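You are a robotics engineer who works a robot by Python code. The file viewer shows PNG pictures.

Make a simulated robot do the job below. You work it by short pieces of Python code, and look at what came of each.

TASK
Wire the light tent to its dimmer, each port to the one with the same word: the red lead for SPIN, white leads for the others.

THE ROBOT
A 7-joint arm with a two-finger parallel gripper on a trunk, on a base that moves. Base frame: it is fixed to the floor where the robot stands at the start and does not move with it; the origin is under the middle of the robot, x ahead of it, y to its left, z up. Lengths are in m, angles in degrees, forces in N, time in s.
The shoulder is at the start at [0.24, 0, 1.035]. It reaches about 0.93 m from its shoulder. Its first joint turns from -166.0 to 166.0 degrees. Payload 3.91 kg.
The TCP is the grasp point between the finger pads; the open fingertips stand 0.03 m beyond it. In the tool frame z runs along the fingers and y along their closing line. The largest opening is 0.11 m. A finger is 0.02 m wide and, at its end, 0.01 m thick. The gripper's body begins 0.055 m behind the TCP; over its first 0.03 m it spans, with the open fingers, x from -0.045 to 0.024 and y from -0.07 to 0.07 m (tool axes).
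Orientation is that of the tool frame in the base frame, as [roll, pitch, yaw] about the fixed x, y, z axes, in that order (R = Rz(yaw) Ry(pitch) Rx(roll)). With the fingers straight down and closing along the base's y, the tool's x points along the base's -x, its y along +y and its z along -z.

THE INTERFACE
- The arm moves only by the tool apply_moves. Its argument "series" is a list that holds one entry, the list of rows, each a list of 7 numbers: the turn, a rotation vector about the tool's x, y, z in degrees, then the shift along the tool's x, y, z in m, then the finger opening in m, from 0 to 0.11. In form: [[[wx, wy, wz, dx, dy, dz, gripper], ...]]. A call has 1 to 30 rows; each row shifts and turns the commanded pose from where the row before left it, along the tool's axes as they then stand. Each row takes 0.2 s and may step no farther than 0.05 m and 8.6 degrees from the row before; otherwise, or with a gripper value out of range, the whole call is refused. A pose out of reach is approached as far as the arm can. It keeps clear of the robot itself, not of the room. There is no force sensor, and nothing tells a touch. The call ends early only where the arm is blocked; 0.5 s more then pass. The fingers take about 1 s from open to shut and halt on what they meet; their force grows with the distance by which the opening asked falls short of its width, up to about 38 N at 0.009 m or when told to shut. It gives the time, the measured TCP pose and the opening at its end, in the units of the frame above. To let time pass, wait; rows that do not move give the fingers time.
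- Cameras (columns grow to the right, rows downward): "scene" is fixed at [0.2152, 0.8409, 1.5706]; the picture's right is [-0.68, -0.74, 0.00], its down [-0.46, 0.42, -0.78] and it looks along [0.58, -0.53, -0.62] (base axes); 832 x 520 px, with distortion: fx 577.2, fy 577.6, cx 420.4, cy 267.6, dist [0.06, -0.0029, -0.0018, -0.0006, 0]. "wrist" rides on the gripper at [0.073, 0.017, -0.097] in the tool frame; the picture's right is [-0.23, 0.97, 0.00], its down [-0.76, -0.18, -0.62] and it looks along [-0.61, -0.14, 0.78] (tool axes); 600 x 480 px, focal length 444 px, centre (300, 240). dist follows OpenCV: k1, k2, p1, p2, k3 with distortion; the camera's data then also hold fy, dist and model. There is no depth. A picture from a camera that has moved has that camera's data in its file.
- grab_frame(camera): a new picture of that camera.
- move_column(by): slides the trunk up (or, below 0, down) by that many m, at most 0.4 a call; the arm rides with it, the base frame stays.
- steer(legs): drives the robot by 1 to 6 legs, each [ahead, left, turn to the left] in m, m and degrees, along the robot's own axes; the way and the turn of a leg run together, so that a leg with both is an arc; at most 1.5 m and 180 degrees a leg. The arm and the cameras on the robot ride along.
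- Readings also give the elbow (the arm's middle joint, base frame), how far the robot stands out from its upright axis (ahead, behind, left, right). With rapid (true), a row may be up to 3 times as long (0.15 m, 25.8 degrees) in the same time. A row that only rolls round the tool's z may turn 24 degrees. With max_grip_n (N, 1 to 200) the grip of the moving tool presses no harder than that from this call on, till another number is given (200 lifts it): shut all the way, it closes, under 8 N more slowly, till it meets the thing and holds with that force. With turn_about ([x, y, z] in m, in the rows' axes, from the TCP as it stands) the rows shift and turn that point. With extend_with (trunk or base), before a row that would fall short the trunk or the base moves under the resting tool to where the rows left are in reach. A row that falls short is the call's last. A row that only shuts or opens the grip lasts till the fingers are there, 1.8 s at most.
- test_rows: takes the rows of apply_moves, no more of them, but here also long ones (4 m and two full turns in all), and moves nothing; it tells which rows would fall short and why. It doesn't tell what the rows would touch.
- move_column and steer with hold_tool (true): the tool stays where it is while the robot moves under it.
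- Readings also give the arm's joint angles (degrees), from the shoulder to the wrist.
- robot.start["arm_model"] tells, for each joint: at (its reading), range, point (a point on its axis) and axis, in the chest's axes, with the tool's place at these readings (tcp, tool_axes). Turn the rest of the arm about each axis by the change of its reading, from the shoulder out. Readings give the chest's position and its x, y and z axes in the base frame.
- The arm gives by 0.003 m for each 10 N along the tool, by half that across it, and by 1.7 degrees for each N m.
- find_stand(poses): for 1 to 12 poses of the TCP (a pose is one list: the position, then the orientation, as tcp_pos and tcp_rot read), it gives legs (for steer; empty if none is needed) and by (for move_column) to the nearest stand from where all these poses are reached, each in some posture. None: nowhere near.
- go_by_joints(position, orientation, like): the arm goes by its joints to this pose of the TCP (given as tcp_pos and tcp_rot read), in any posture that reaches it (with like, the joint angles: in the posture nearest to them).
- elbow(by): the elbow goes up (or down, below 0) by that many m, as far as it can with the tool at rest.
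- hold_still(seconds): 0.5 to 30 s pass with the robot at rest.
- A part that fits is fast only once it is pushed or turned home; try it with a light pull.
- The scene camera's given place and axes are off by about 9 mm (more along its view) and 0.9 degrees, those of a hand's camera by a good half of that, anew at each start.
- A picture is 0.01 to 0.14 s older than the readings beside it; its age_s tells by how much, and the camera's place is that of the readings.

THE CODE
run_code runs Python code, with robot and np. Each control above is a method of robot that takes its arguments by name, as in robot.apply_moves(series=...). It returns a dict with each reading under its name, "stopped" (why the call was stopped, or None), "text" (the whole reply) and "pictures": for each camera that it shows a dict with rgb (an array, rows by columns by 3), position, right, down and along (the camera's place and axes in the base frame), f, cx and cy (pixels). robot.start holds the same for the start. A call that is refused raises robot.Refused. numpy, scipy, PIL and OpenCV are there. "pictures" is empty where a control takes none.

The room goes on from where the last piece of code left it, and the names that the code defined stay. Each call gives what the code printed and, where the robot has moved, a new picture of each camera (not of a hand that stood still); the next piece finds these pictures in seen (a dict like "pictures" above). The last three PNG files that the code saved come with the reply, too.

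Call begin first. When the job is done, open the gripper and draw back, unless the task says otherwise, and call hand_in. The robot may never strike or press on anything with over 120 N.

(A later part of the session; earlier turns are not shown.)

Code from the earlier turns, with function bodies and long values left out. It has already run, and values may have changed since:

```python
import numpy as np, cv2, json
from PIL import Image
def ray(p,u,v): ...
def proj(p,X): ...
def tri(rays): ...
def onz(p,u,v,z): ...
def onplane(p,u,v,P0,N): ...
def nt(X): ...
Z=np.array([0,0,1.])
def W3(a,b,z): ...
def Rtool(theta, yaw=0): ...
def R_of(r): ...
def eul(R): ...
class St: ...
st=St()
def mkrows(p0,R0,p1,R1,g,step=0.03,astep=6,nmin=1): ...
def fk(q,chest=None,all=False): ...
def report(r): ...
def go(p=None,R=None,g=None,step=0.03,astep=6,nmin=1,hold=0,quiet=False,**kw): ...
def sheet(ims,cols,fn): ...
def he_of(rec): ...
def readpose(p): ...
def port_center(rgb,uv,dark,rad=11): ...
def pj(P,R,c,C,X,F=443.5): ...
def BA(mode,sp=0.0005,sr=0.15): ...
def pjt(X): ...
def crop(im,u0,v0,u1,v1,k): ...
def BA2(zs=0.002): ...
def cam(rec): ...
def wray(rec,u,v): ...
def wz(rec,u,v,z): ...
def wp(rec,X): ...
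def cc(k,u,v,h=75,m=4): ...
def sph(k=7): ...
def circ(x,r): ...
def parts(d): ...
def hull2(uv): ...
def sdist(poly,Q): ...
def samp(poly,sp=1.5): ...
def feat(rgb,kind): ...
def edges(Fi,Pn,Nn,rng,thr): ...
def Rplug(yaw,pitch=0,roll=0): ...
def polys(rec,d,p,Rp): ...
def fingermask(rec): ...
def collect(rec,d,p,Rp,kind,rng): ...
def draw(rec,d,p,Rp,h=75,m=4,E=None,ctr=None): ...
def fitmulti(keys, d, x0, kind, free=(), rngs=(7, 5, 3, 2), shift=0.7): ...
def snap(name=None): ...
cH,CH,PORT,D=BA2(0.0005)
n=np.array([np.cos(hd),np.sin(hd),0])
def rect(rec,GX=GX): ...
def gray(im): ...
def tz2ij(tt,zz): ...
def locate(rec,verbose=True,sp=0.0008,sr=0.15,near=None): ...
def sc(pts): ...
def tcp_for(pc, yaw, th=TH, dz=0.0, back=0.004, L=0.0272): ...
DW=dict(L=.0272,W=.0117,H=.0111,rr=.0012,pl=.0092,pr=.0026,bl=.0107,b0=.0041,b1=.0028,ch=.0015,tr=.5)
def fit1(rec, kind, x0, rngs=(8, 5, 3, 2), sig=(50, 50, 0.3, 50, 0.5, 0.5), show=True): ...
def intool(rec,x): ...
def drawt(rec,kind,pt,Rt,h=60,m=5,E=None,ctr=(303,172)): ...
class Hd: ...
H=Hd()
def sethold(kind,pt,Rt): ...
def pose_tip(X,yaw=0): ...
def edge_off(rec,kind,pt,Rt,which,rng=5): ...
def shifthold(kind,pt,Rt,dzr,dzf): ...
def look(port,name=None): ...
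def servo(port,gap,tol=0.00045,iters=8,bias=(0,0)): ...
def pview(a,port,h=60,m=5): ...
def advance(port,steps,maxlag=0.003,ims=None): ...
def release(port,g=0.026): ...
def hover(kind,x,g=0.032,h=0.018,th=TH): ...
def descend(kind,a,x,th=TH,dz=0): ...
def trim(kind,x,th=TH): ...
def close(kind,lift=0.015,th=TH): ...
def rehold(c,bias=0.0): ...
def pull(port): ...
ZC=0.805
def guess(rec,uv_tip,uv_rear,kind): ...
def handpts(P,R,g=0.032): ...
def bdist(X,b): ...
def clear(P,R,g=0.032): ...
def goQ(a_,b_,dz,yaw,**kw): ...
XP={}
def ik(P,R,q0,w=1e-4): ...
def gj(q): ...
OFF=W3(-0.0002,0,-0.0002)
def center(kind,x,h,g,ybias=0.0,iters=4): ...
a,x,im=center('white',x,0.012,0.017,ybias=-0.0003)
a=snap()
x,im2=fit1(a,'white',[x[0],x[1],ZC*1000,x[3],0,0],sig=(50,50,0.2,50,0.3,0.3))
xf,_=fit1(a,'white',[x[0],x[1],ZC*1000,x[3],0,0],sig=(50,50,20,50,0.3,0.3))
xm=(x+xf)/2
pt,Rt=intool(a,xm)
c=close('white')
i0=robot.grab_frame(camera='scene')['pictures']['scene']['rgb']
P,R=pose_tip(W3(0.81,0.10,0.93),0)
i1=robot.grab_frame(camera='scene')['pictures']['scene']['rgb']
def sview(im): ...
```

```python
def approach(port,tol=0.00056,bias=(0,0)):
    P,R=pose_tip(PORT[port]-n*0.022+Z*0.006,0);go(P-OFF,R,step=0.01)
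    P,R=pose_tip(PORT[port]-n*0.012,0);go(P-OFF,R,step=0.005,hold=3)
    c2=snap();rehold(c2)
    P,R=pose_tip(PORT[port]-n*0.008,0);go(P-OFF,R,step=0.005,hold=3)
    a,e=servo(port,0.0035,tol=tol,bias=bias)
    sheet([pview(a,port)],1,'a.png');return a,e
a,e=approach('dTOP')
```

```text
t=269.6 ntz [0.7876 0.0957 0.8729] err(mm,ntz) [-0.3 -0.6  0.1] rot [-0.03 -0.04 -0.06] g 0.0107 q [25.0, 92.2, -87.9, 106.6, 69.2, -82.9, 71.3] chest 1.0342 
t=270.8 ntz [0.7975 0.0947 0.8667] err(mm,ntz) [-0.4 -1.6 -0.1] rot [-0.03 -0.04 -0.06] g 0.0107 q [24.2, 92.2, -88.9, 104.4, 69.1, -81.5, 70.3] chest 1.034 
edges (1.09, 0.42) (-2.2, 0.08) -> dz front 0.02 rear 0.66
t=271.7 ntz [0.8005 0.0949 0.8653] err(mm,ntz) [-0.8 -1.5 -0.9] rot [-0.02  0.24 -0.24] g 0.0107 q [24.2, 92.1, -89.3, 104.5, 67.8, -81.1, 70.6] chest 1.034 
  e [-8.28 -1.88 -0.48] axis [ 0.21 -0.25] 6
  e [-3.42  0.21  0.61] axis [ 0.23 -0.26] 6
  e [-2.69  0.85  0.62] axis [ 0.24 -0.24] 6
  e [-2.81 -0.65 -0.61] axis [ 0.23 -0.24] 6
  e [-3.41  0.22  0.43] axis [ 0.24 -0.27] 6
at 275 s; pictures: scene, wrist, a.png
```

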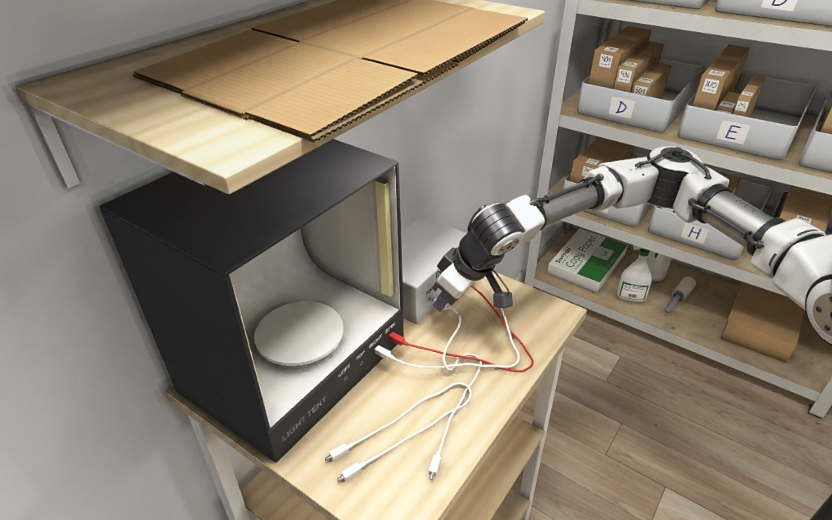

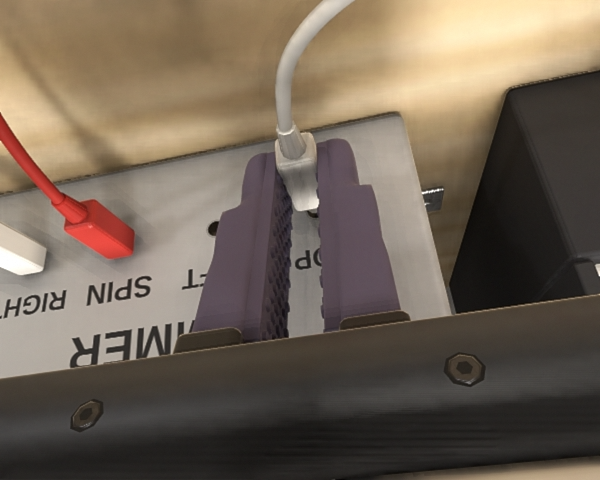

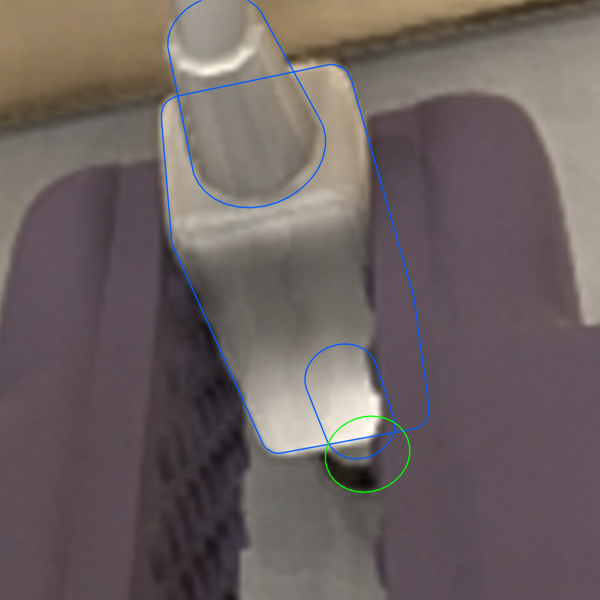

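```python
def rehold(c,bias=0.0):
    f=edge_off(c,H.kind,*H.base,'front');r=edge_off(c,H.kind,*H.base,'rear')
    dzf=(f[0]-bias-H.f0[0])/2450;dzr=-(r[0]-H.f0[1])/2500
    if r[1]<0.12: dzr=min(dzf,0.0001)
    print('edges',f,r,'-> dz front %.2f rear %.2f'%(dzf*1000,dzr*1000))
    shifthold(H.kind,*H.base,dzr,dzf)
rehold(a)
P,R=pose_tip(PORT['dTOP'],0)
tipc=st.p+st.R@H.tip;go(tipc-R@H.tip,R,hold=3)
a,e=servo('dTOP',0.0035,tol=0.00056,bias=(0,-0.0002))
def push(port):
    H.lag0=None;ims=[]
    a,e=advance(port,[.002]*4,0.003,ims)
    if e[0]>0.0022: a,e=advance(port,[.002]*3+[.0015]*6,0.0057,ims)
    sheet(ims[:3]+ims[-3:],3,'a.png');return a,e
a,e=push('dTOP')
```

```text
edges (1.16, 0.59) (-0.29, 0.32) -> dz front 0.05 rear -0.10
t=276.2 ntz [0.8064 0.0971 0.8684] err(mm,ntz) [-0.4 -0.6  1.3] rot [-0.33 -0.02 -0.06] g 0.0107 q [23.3, 91.9, -88.6, 102.2, 69.4, -81.6, 69.0] chest 1.034 
  e [-3.31  0.29  1.18] axis [ 0.21 -0.02] 6
  e [-3.48  0.33  0.2 ] axis [ 0.24 -0.  ] 6
  e [-1.88  0.14  0.09] lag 0.40 axis [0.2  0.01] 5 front/rear 1.12 -0.49 g 0.0107
  e [-0.03  0.75 -0.6 ] lag 0.55 axis [0.27 0.03] 6 front/rear 1.18 -0.56 g 0.0107
  e [ 1.58 -0.06 -0.55] lag 0.94 axis [ 0.1 -0.1] 6 front/rear 1.11 -0.41 g 0.0107
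  e [ 2.62  0.06 -0.43] lag 1.90 axis [ 0.19 -0.19] 6 front/rear 1.15 -0.55 g 0.0107
  e [ 4.3  -0.04 -0.51] lag 2.22 axis [ 0.2  -0.44] 6 front/rear 1.08 -0.54 g 0.0107
  e [ 5.06 -0.07 -0.58] lag 3.46 axis [ 0.15 -0.58] 6 front/rear 1.06 -0.59 g 0.0107
  e [ 7.05 -0.05 -0.59] lag 3.47 axis [ 0.05 -0.56] 6 front/rear 1.08 -0.55 g 0.0107
  e [ 9.09 -0.04 -0.63] lag 2.93 axis [ 0.02 -0.51] 5 front/rear 1.05 -0.54 g 0.0107
  e [ 9.72  0.02 -0.59] lag 3.80 axis [ 0.17 -0.5 ] 5 front/rear 1.03 -0.57 g 0.0107
  e [ 9.95 -0.09 -0.73] lag 5.08 axis [ 0.06 -0.71] 5 front/rear 1.03 -0.55 g 0.0107
  e [ 9.95 -0.07 -0.73] lag 6.57 axis [ 0.08 -0.87] 5 front/rear 1.03 -0.58 g 0.0107
  resisting
at 285 s; pictures: scene, wrist, a.png
```

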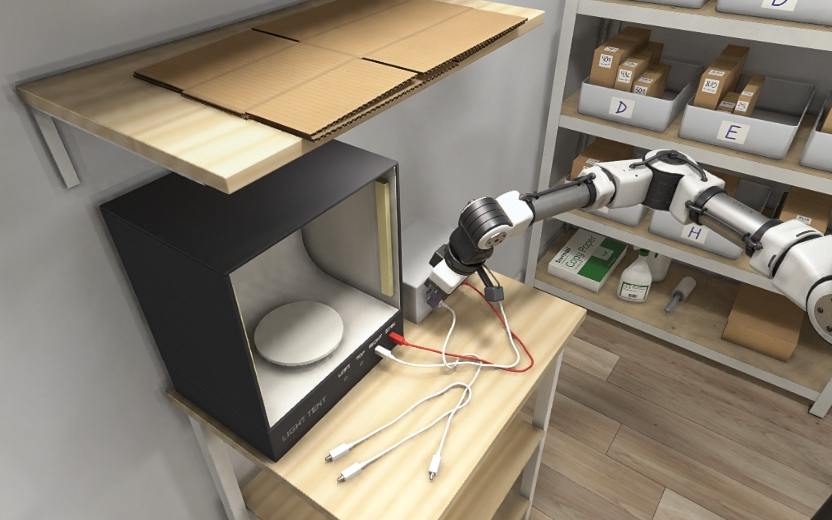

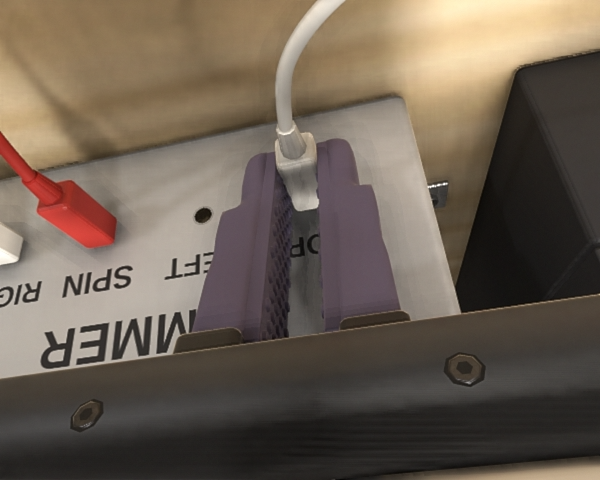

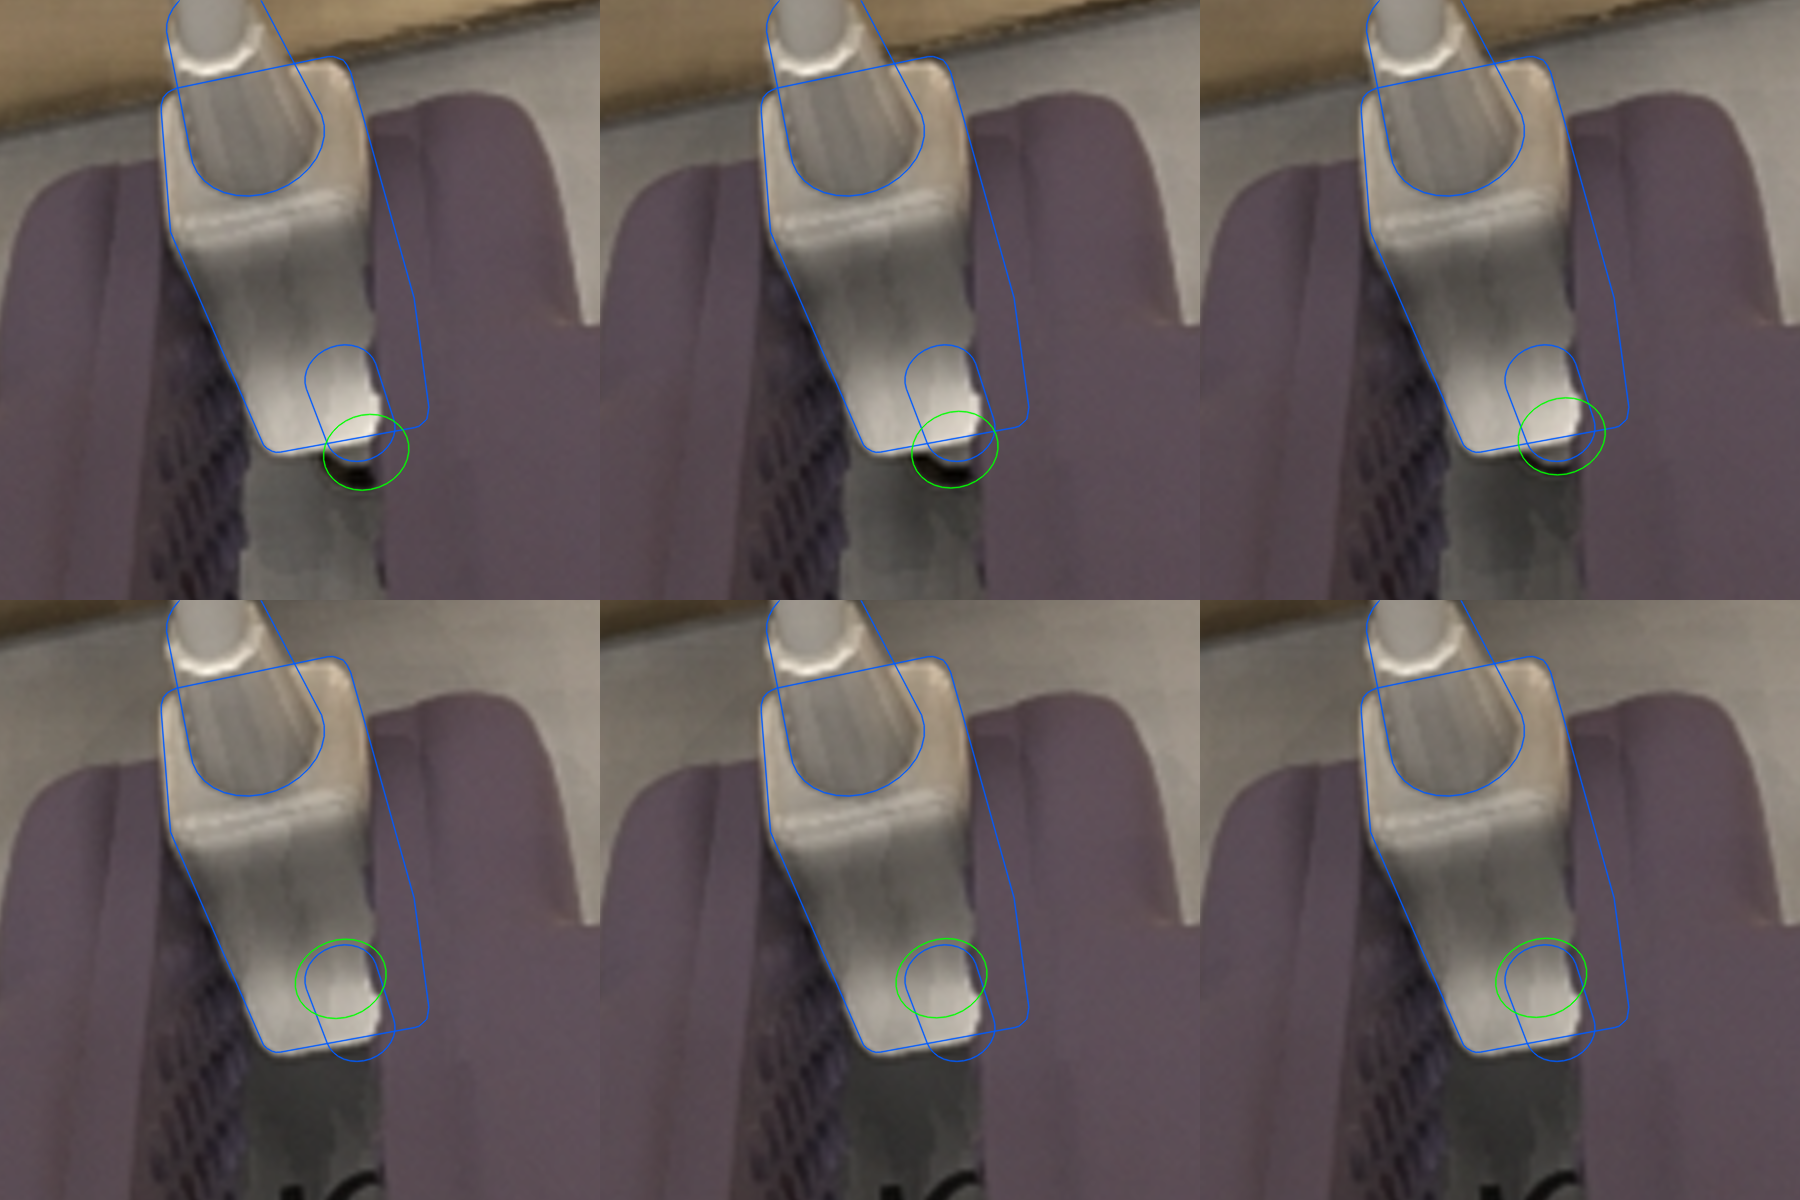

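```python
d=pull('dTOP')
assert d<0.0006
release('dTOP',g=0.024)
a=snap('r6');locate(a)
im0=draw(a,DW,PORT['dTOP']-n*0.0137,Rplug(0))
go(W3(0.76,0.11,0.95),Rtool(20,0),g=0.032)
go(W3(0.68,0.30,0.95),Rtool(20,60))
x=XP['B2'];P,R=tcp_for(W3(x[0]/1000,x[1]/1000,ZC),x[3])
go(P+Z*0.07,R)
a,x,im=hover('white',x,g=0.032,h=0.025)
sheet([im0,im],2,'a.png')
```

```text
ease and pull
  e [ 9.97 -0.07 -0.66] lag 0.99 axis [ 0.15 -0.37] 5 front/rear 1.04 -0.56 g 0.0107
  e [ 9.92 -0.06 -0.64] lag -0.46 axis [ 0.11 -0.18] 5 front/rear 1.04 -0.59 g 0.0107
  e [ 9.79  0.01 -0.54] lag -1.83 axis [0.17 0.07] 5 front/rear 1.04 -0.59 g 0.0107
moved out by 0.17 mm
locate n=12 rms=0.05px dP [ 0.54 -0.04 -0.63] dR [-0.02 -0.08  0.08]
t=291.8 ntz [0.7594 0.1096 0.9514] err(mm,ntz) [-0.6 -0.4  1.4] rot [ 0.08 -0.2  -0.07] g 0.0318 q [22.9, 97.7, -79.9, 105.6, 80.9, -91.3, 71.1] chest 1.036 
t=294.3 ntz [0.6796 0.2989 0.9498] err(mm,ntz) [-0.4 -1.1 -0.2] rot [-0.22  0.2  -0.07] g 0.0318 q [4.3, 93.6, -77.6, 101.4, 87.6, -83.5, 26.1] chest 1.0376 
t=296.4 ntz [0.6512 0.3519 0.9013] err(mm,ntz) [-0.2 -1.4 -0.5] rot [-0.3  0.1 -0. ] g 0.0318 q [-2.1, 84.9, -77.0, 92.4, 96.8, -81.0, -26.6] chest 1.0336 
t=297.8 ntz [0.6496 0.3529 0.8583] err(mm,ntz) [-1.9 -0.5  1.3] rot [-0.16  0.1   0.09] g 0.0318 q [-1.5, 81.3, -80.4, 93.0, 93.3, -77.8, -27.5] chest 1.0346 
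locate: too few 0
fit [647.43 364.93 804.98 109.25   0.2   -0.02] n [116, 13, 22] rms 0.37
at 298 s; pictures: scene, wrist, a.png
```

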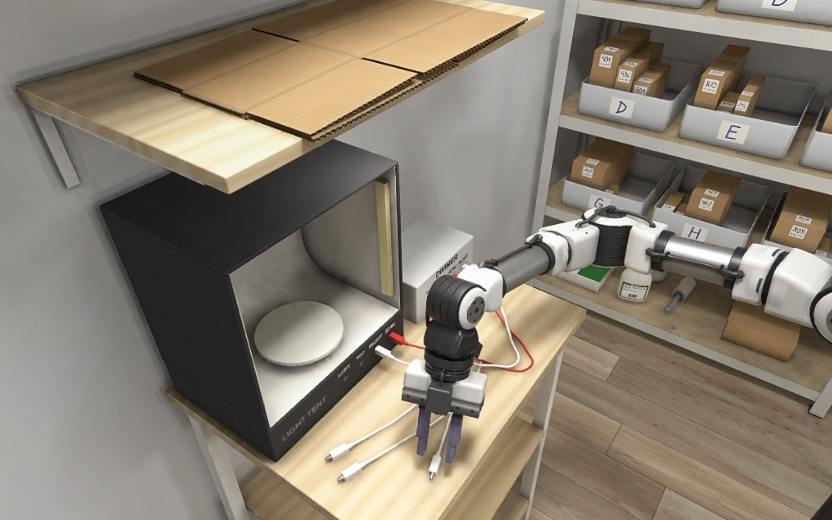

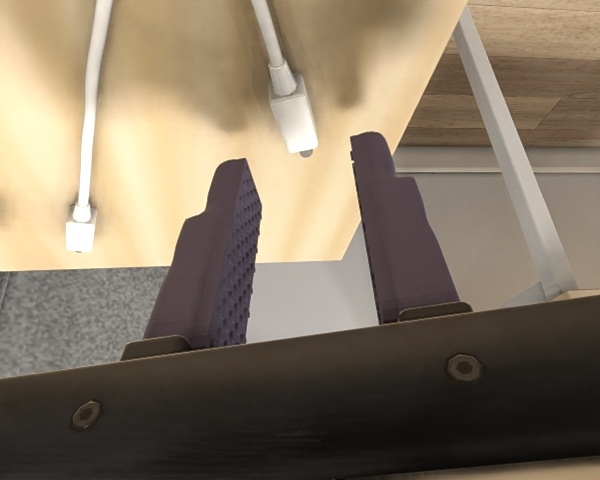

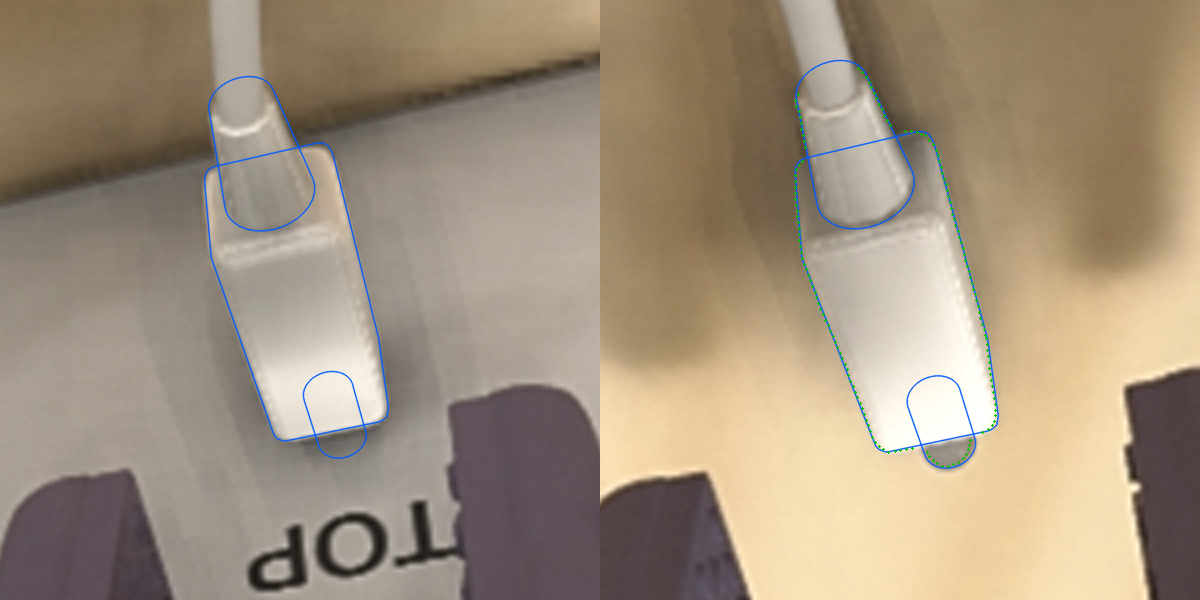

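```python
def depthmix(kind):
    a,pt,Rt,x=H.pre
    xf,_=fit1(a,kind,[x[0],x[1],ZC*1000,x[3],0,0],sig=(50,50,20,50,0.3,0.3),show=False)
    xm=0.3*x+0.7*xf;pt,Rt=intool(a,xm);H.pre=(a,pt,Rt,xm);print('mixed',pt*1000)
a,x,im2=descend('white',a,x)
a,x,im3=trim('white',x)
assert abs(H.pre[1][1])<0.002 and H.pre[1][2]<0.031
depthmix('white')
c=close('white')
go(st.p+Z*0.025,step=0.01)
P,R=pose_tip(W3(0.72,0.375,0.85),60);print(clear(P,R));go(P-OFF,R,step=0.012,astep=5)
i0=robot.grab_frame(camera='scene')['pictures']['scene']['rgb']
P,R=pose_tip(W3(0.80,0.31,0.852),5);print(clear(P,R));go(P-OFF,R,step=0.012,astep=5,hold=1)
i1=robot.grab_frame(camera='scene')['pictures']['scene']['rgb']
sheet([sview(i0),sview(i1)],2,'a.png');sheet([im3,drawt(c,'white',H.pt,H.Rt)],2,'b.png')
```

```text
t=299.3 ntz [0.6512 0.3536 0.8323] err(mm,ntz) [-0.6 -0.5  0.7] rot [-0.21  0.   -0.02] g 0.0318 q [-1.2, 78.9, -81.9, 92.8, 91.3, -76.6, -28.9] chest 1.0346 
locate: too few 0
fit [648.49 366.52 805.   109.26  -0.    -0.01] n [115, 9, 16] rms 0.31
tcp err [ 1.226  -0.8205  0.1018] in tool [-1.522  -0.7783 30.4112] rot [-0.2168  0.0319 -0.1563]
trim [-0.029   2.4437 -0.1089]
fit [648.19 364.35 804.92 109.2    0.07  -0.03] n [119, 10, 18] rms 0.43
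in tool [ 0.9158  0.4711 28.3571]
mixed [ 0.3336  0.3399 29.4344]
t=303.9 ntz [0.6508 0.3552 0.8471] err(mm,ntz) [-1.  -1.1  0.6] rot [-0.21  0.   -0.02] g 0.0108 q [-1.7, 80.3, -81.2, 92.7, 92.5, -77.1, -28.3] chest 1.037 
baseline (0.76, 0.24) (0.39, 0.13)
edges (0.78, 0.27) (-0.27, 0.33) -> dz front 0.01 rear 0.26
t=305.0 ntz [0.6502 0.3553 0.872 ] err(mm,ntz) [-1.6 -1.   0.5] rot [-0.21  0.   -0.02] g 0.0108 q [-2.1, 81.8, -79.1, 92.6, 93.9, -79.1, -27.7] chest 1.037 
{'dimmer': 172, 'tentbase': 101, 'tentR': 132, 'tentL': 176, 'tentTop': 151, 'shelf': 180}
t=307.5 ntz [0.7017 0.3427 0.8779] err(mm,ntz) [-0.8 -1.7  1.1] rot [ 0.07  0.02 -0.06] g 0.0108 q [0.3, 86.8, -83.1, 97.6, 76.5, -74.3, 26.4] chest 1.0354 
{'dimmer': 130, 'tentbase': 56, 'tentR': 77, 'tentL': 130, 'tentTop': 138, 'shelf': 171}
t=310.1 ntz [0.7648 0.305  0.8799] err(mm,ntz) [-0.2 -1.9  1.1] rot [0.06 0.02 0.12] g 0.0108 q [-4.9, 89.5, -85.3, 89.5, 64.5, -89.2, 77.2] chest 1.0357
at 310 s; pictures: scene, wrist, a.png, b.png
```

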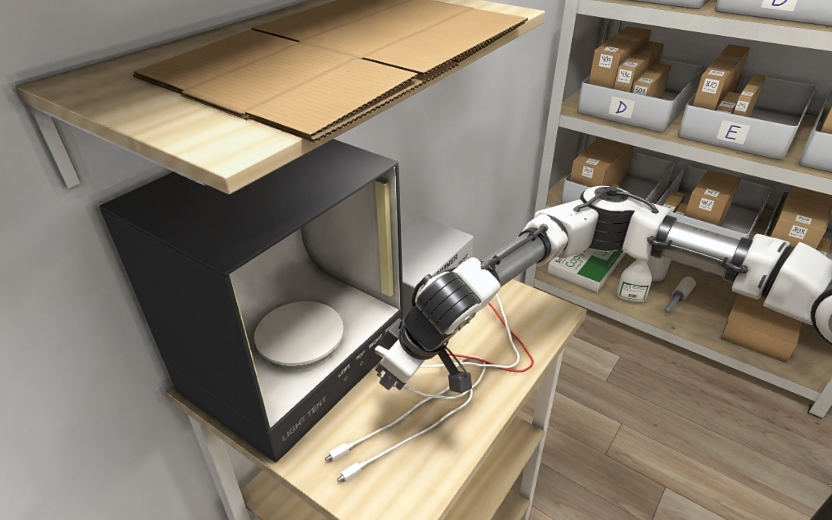

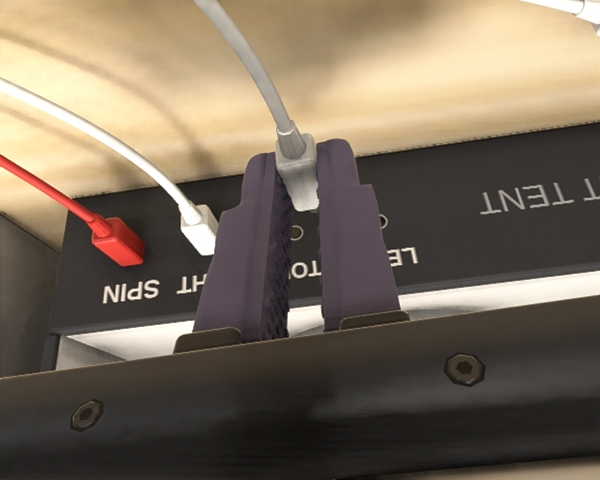

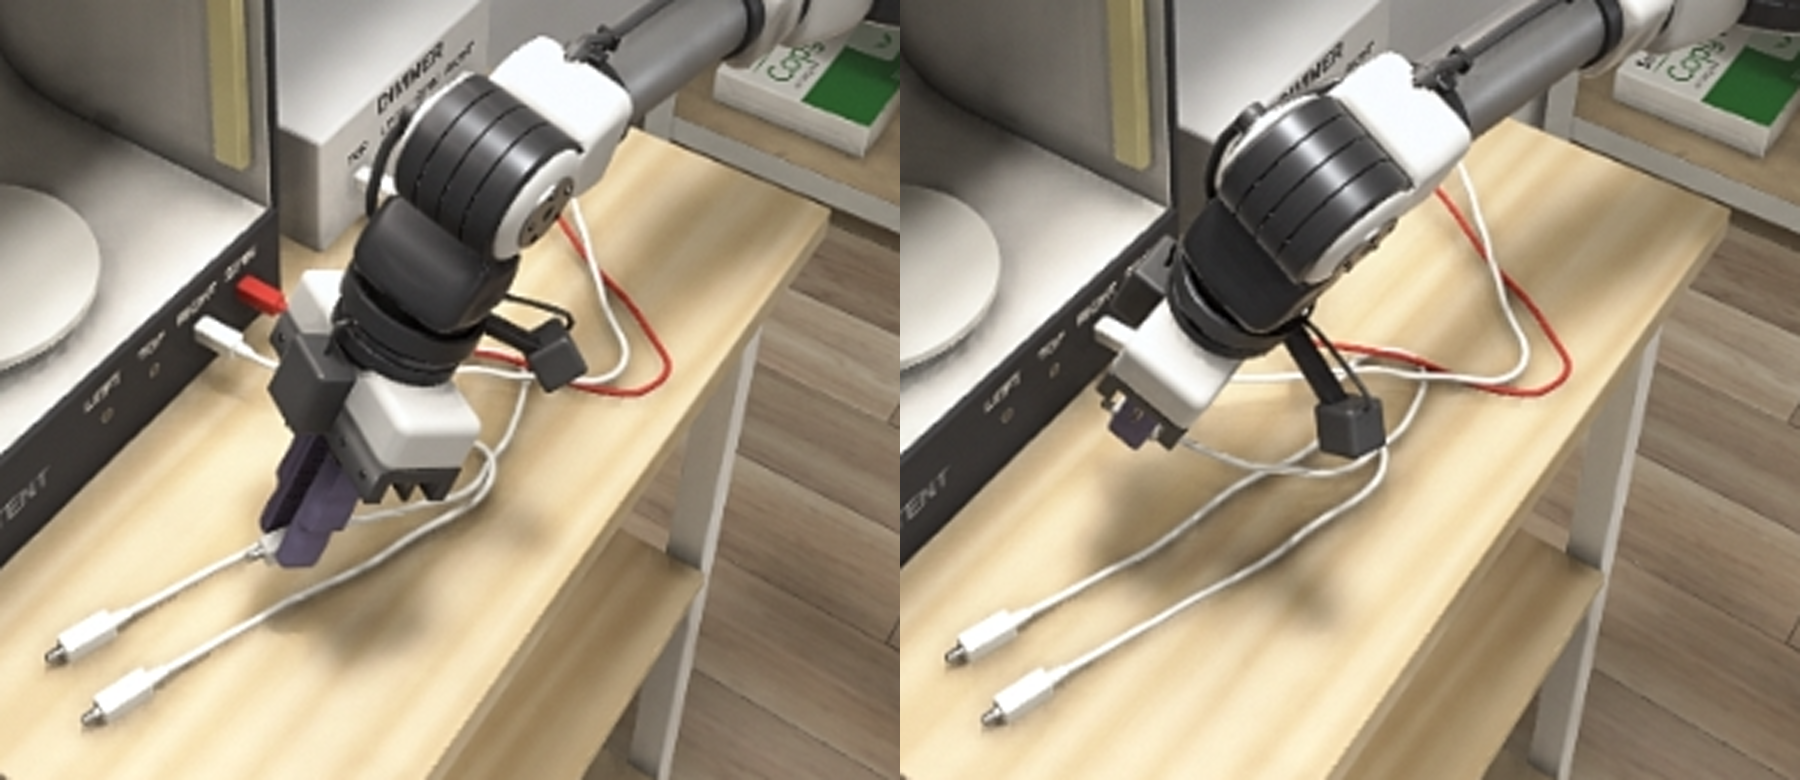

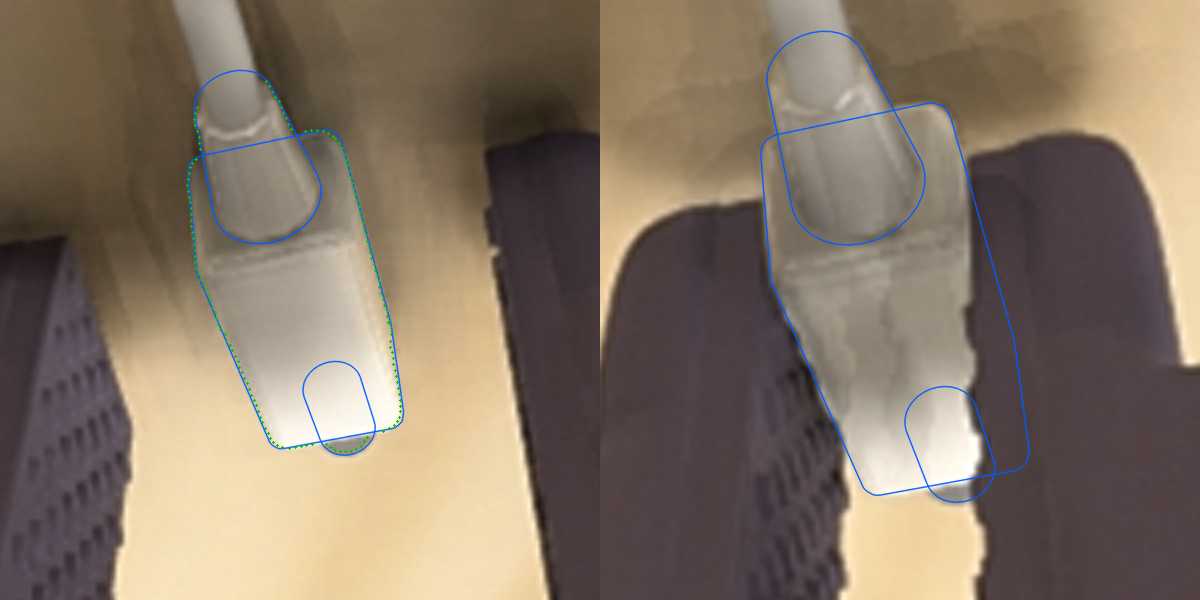

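```python
OFF=W3(-0.0005,-0.0012,0.0007)
a,e=approach('tTOP',bias=(0,-0.0001))
Image.fromarray(pview(a,'tTOP')).save('b.png')
assert abs(e[1])<0.0008 and abs(e[2])<0.0008 and a['nloc']>=4
a,e=push('tTOP')
```

```text
t=311.1 ntz [0.7869 0.297  0.8717] err(mm,ntz) [-1.3 -1.   0.4] rot [ 0.03  0.12 -0.15] g 0.0108 q [-5.5, 88.8, -86.1, 85.2, 63.6, -88.8, 78.5] chest 1.0384 
t=312.4 ntz [0.7961 0.2965 0.8662] err(mm,ntz) [-2.  -1.5  0.9] rot [-0.07  0.12 -0.15] g 0.0108 q [-5.9, 88.3, -86.2, 83.1, 63.0, -87.8, 77.0] chest 1.0384 
edges (0.84, 0.72) (-0.15, 0.29) -> dz front 0.03 rear 0.22
t=313.4 ntz [0.7988 0.2974 0.8648] err(mm,ntz) [-3.4 -0.6 -0.5] rot [-0.07 -0.03 -0.15] g 0.0108 q [-6.2, 88.2, -86.2, 82.3, 63.0, -87.6, 76.4] chest 1.0384 
  e [-9.    0.48 -0.09] axis [0.32 0.13] 6
  e [-3.75  0.34 -0.24] axis [0.15 0.1 ] 7
  e [-1.02 -0.04 -0.24] lag -0.72 axis [0.18 0.09] 8 front/rear 0.68 0.55 g 0.0108
  e [ 0.89 -0.05 -0.2 ] lag -0.64 axis [0.1  0.06] 8 front/rear 0.7 0.49 g 0.0108
  e [ 2.34 -0.04 -0.17] lag -0.09 axis [ 0.1  -0.14] 8 front/rear 0.72 0.49 g 0.0108
  e [ 3.75 -0.03 -0.18] lag 0.50 axis [ 0.02 -0.18] 8 front/rear 0.68 0.48 g 0.0108
  e [ 4.48 -0.02 -0.19] lag 1.77 axis [ 0.06 -0.38] 8 front/rear 0.71 0.47 g 0.0108
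  e [ 5.24  0.   -0.2 ] lag 3.01 axis [-0.04 -0.55] 8 front/rear 0.72 0.48 g 0.0108
  e [ 8.49  0.01 -0.23] lag 1.76 axis [-0.01 -0.46] 8 front/rear 0.71 0.48 g 0.0108
  e [ 9.34  0.02 -0.22] lag 2.41 axis [ 0.07 -0.4 ] 8 front/rear 0.7 0.48 g 0.0108
  e [ 9.47  0.02 -0.23] lag 3.78 axis [ 0.11 -0.57] 8 front/rear 0.69 0.47 g 0.0108
  e [ 9.47  0.03 -0.24] lag 5.28 axis [ 0.05 -0.7 ] 8 front/rear 0.69 0.49 g 0.0108
  e [ 9.47  0.05 -0.28] lag 6.78 axis [ 0.07 -0.98] 8 front/rear 0.69 0.48 g 0.0108
  resisting
at 322 s; pictures: scene, wrist, b.png, a.png
```

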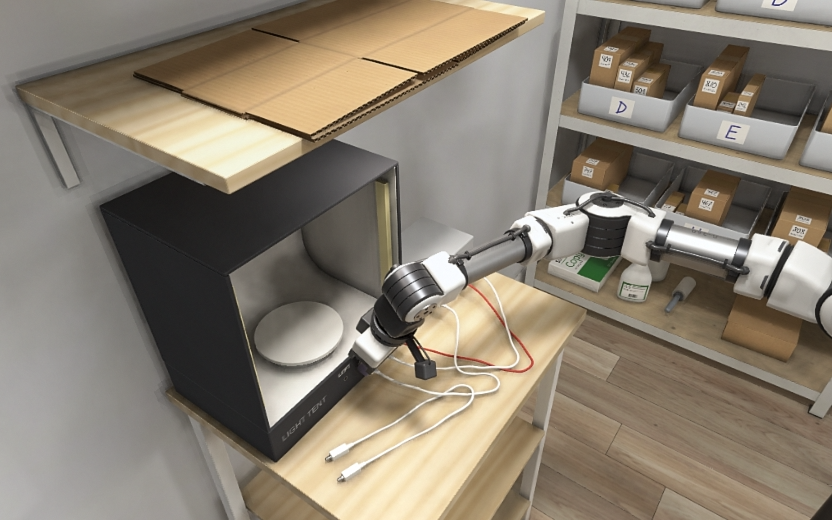

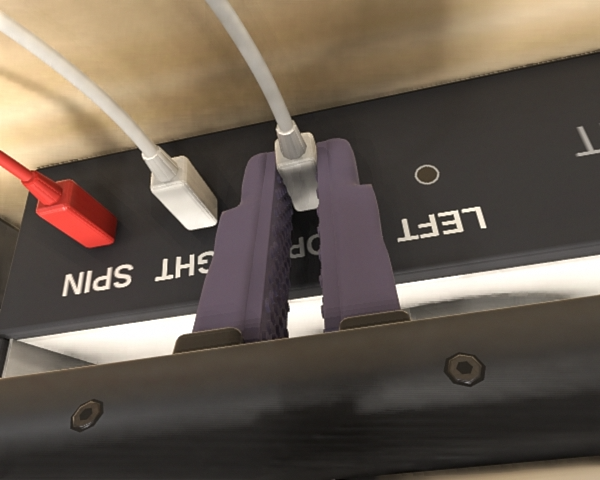

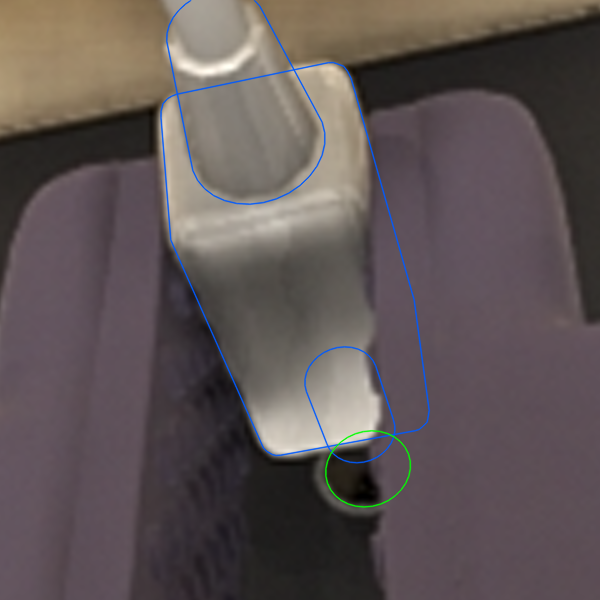

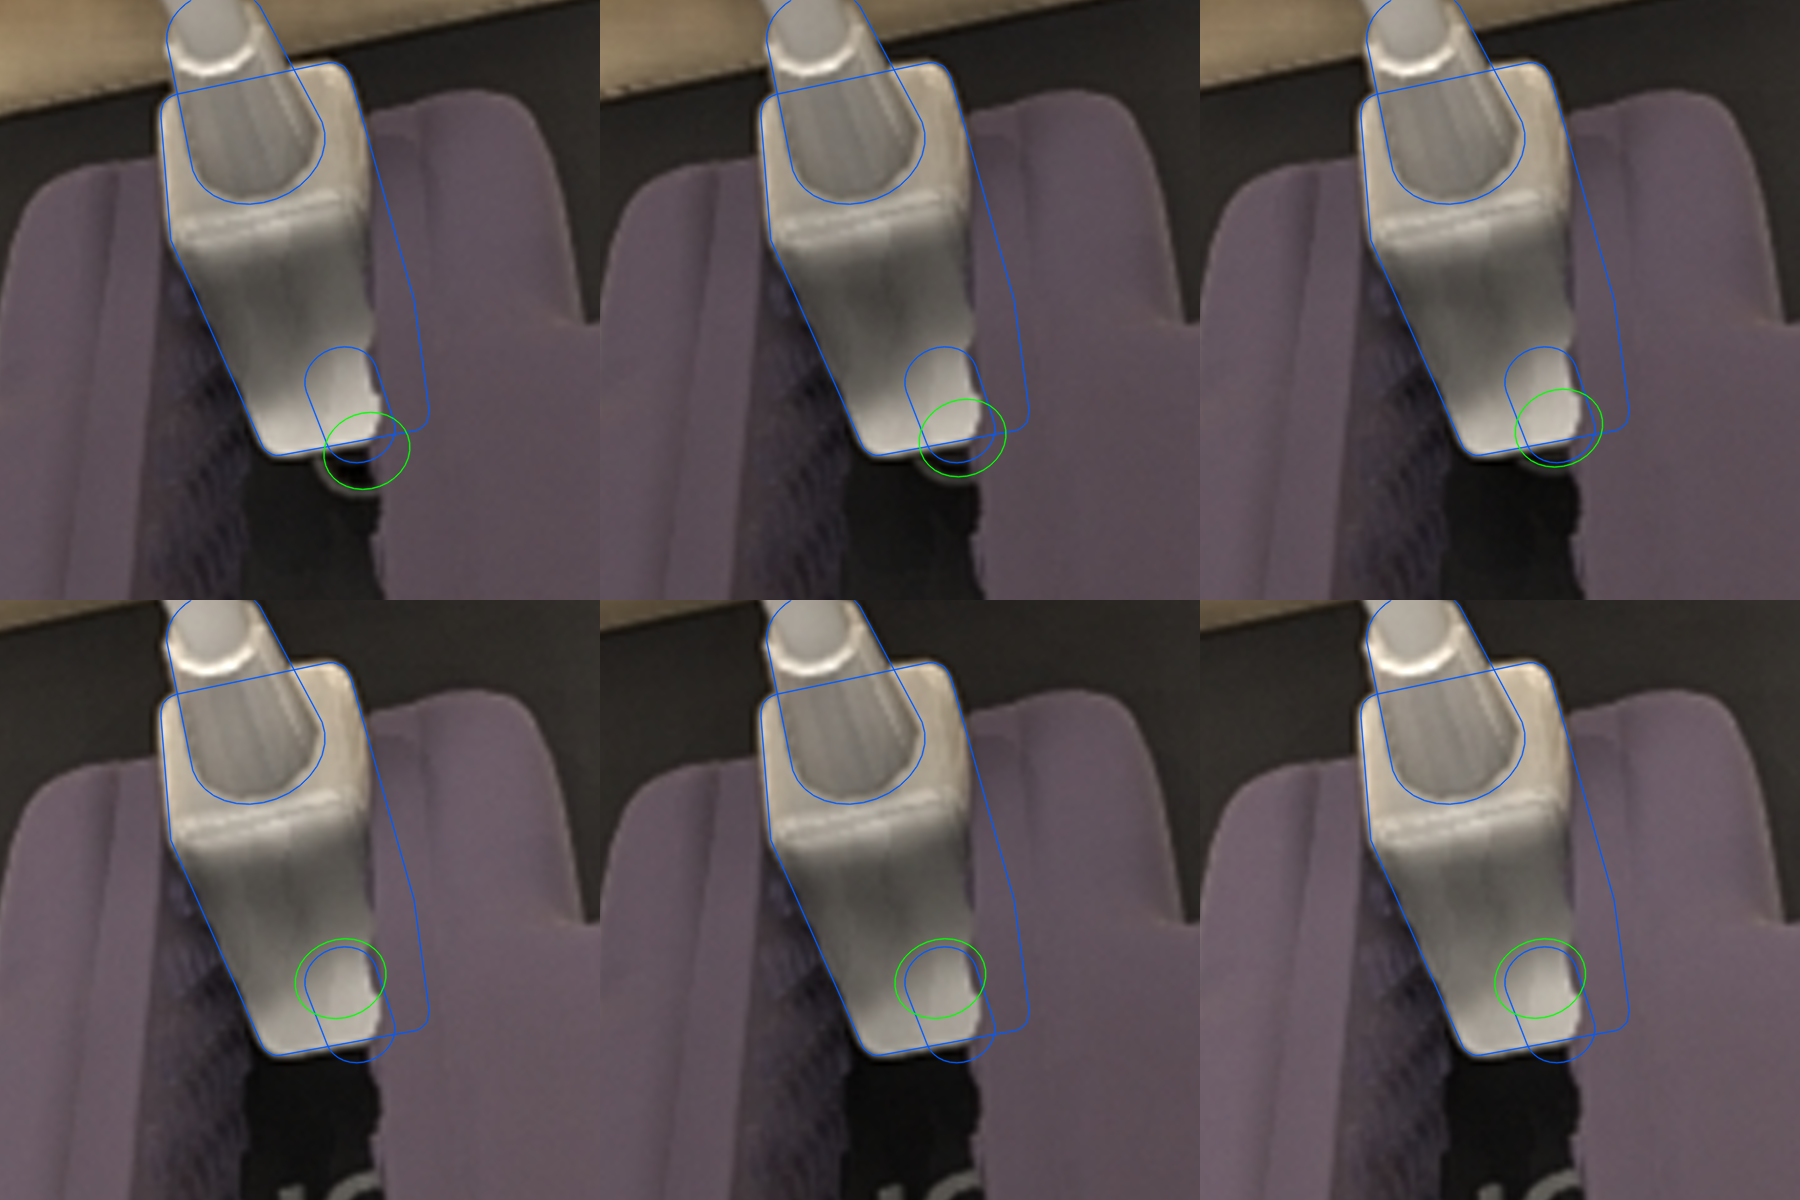

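```python
d=pull('tTOP')
assert d<0.0006
release('tTOP',g=0.024)
a=snap('r7');locate(a)
im0=draw(a,DW,PORT['tTOP']-n*0.0137,Rplug(0))
go(W3(0.76,0.33,0.92),Rtool(25,15),g=0.028)
x=XP['A1'];P,R=tcp_for(W3(x[0]/1000,x[1]/1000,ZC),x[3])
go(P+Z*0.07-n*0.01,R)
print(clear(P+Z*0.02,R),clear(P,R))
a,x,im=hover('white',x,g=0.028,h=0.02)
sheet([im0,im],2,'a.png')
```

```text
ease and pull
  e [ 9.48  0.05 -0.22] lag 0.99 axis [ 0.14 -0.45] 8 front/rear 0.69 0.53 g 0.0108
  e [ 9.5   0.03 -0.18] lag -0.52 axis [ 0.06 -0.07] 8 front/rear 0.7 0.52 g 0.0108
  e [ 9.48  0.03 -0.16] lag -2.01 axis [0.06 0.04] 8 front/rear 0.7 0.52 g 0.0108
moved out by -0.01 mm
locate n=10 rms=0.07px dP [ 0.66  1.14 -0.18] dR [-0.04 -0.13  0.15]
t=329.1 ntz [0.7586 0.329  0.9209] err(mm,ntz) [-1.4 -1.   0.9] rot [-0.33 -0.1  -0.06] g 0.0275 q [-6.5, 90.1, -80.6, 87.9, 66.7, -89.2, 66.1] chest 1.0415 
t=331.6 ntz [0.7655 0.418  0.9013] err(mm,ntz) [ 0.4 -0.1 -0.5] rot [ 0.01  0.2  -0.19] g 0.0275 q [-15.6, 85.0, -75.1, 69.3, 79.2, -77.2, 1.3] chest 1.0416 
{'dimmer': 188, 'tentbase': 24, 'tentR': 116, 'tentL': 70, 'tentTop': 87, 'shelf': 188} {'dimmer': 186, 'tentbase': 13, 'tentR': 116, 'tentL': 70, 'tentTop': 103, 'shelf': 208}
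t=332.8 ntz [0.7756 0.4179 0.8533] err(mm,ntz) [-0.  -1.4  2.2] rot [ 0.09  0.2  -0.01] g 0.0275 q [-15.9, 80.8, -76.4, 67.1, 76.4, -73.9, -0.8] chest 1.0416 
locate: too few 0
fit [779.12 430.43 805.    70.38   0.3    0.08] n [117, 12, 22] rms 0.39
at 333 s; pictures: scene, wrist, a.png
```

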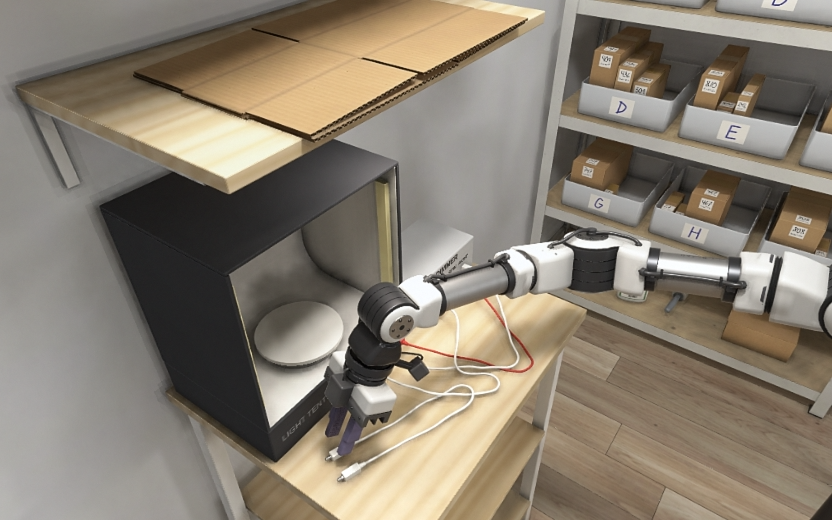

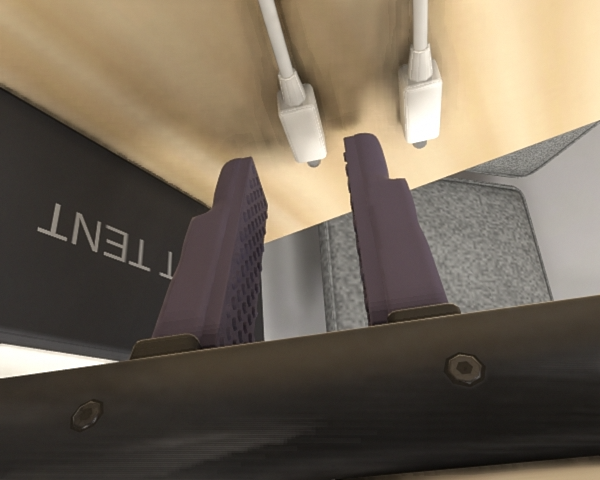

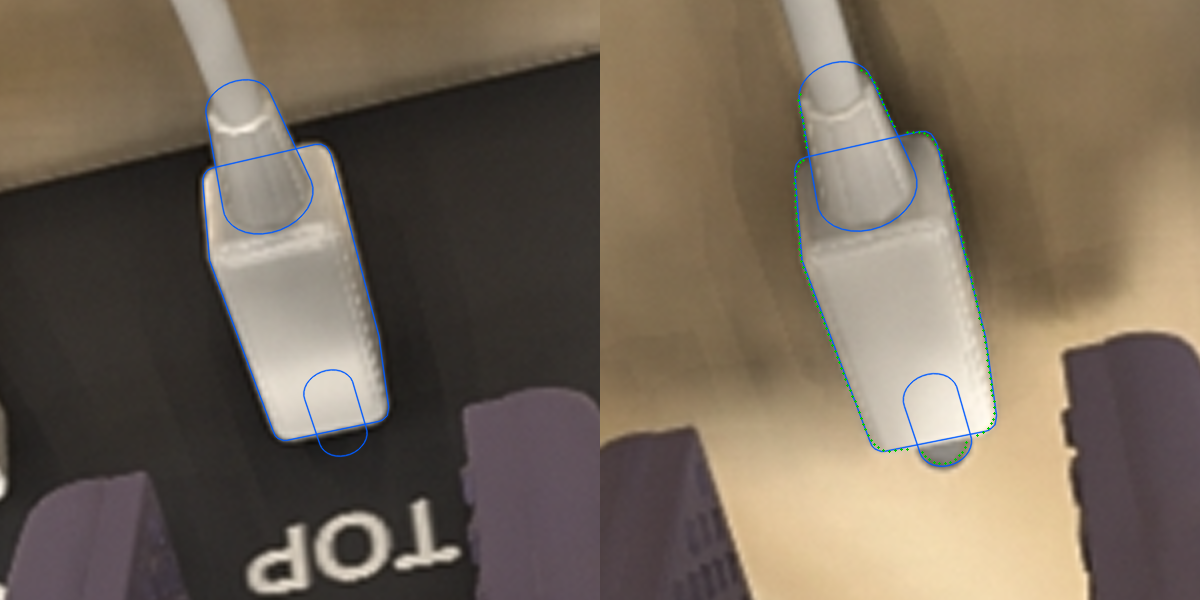

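```python
a,x,im2=descend('white',a,x)
a,x,im3=trim('white',x)
assert abs(H.pre[1][1])<0.002 and H.pre[1][2]<0.031
depthmix('white')
c=close('white')
go(st.p+Z*0.025,step=0.01)
P,R=pose_tip(W3(0.80,0.39,0.852),25);print(clear(P,R));go(P-OFF,R,step=0.012,astep=5)
P,R=pose_tip(W3(0.812,0.342,0.850),0);print(clear(P,R));go(P-OFF,R,step=0.012,astep=5,hold=1)
a,e=approach('tLEFT',bias=(0,-0.0001))
sheet([im3,drawt(c,'white',H.pt,H.Rt)],2,'b.png')
```

```text
t=334.1 ntz [0.775  0.4192 0.8312] err(mm,ntz) [-0.1 -1.3  0.4] rot [-0.02  0.2  -0.27] g 0.0275 q [-16.1, 78.9, -77.0, 66.7, 75.2, -72.5, -1.6] chest 1.0415 
locate: too few 0
fit [779.62 429.54 804.99  70.42   0.08   0.02] n [115, 10, 18] rms 0.48
tcp err [ 0.2171 -0.3896 -0.3186] in tool [ 0.6607 -0.4548 28.8986] rot [ 0.0982 -0.0809 -0.2462]
trim [ 0.3274 -0.436   0.3395]
fit [779.63 429.55 804.98  70.38   0.07   0.02] n [113, 10, 18] rms 0.47
in tool [ 0.6524 -0.4661 28.9099]
mixed [ 0.329  -0.5302 29.5142]
t=337.8 ntz [0.773  0.4198 0.8467] err(mm,ntz) [-2.  -0.7  0.9] rot [-0.02  0.2  -0.27] g 0.0106 q [-16.2, 79.9, -76.0, 66.9, 75.6, -73.8, -1.3] chest 1.0415 
baseline (1.07, 0.2) (-0.18, 0.2)
edges (0.61, 0.28) (0.34, 0.31) -> dz front -0.19 rear -0.21
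t=338.9 ntz [0.7745 0.4204 0.8709] err(mm,ntz) [-0.6 -0.2  0.1] rot [-0.12  0.2  -0.27] g 0.0106 q [-16.6, 81.6, -74.5, 66.6, 76.5, -75.9, -1.4] chest 1.0415 
{'dimmer': 182, 'tentbase': 46, 'tentR': 133, 'tentL': 99, 'tentTop': 125, 'shelf': 166}
t=341.3 ntz [0.7671 0.3755 0.8789] err(mm,ntz) [-1.6 -0.9  0.5] rot [-0.15 -0.06  0.12] g 0.0106 q [-12.7, 82.9, -78.1, 80.2, 60.7, -85.6, 53.9] chest 1.0442 
{'dimmer': 155, 'tentbase': 46, 'tentR': 99, 'tentL': 91, 'tentTop': 126, 'shelf': 167}
t=343.0 ntz [0.7763 0.3426 0.8784] err(mm,ntz) [-1.2 -0.6  2. ] rot [0.05 0.14 0.12] g 0.0106 q [-13.5, 82.3, -77.5, 79.1, 55.6, -95.2, 75.9] chest 1.0442 
t=343.8 ntz [0.7872 0.3364 0.8732] err(mm,ntz) [-1.1 -1.7  1.3] rot [0.01 0.24 0.03] g 0.0106 q [-13.0, 82.0, -77.5, 77.9, 55.3, -94.3, 74.5] chest 1.0442 
t=345.0 ntz [0.7964 0.3374 0.8659] err(mm,ntz) [-1.8 -0.7  0. ] rot [0.01 0.14 0.03] g 0.0106 q [-13.6, 81.7, -77.7, 75.7, 54.8, -93.0, 73.1] chest 1.0442 
edges (1.25, 0.72) (0.44, 0.35) -> dz front 0.07 rear -0.25
t=345.9 ntz [0.8012 0.3362 0.8665] err(mm,ntz) [-1.4 -1.9  0.6] rot [ 0.19 -0.09 -0.25] g 0.0106 q [-14.0, 81.9, -77.5, 74.2, 55.1, -92.9, 72.1] chest 1.0442 
  e [-8.92  0.59  0.58] axis [0.1 0.1] 6
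  e [-3.49 -0.31  0.41] axis [0.12 0.07] 6
at 347 s; pictures: scene, wrist, a.png, b.png
```

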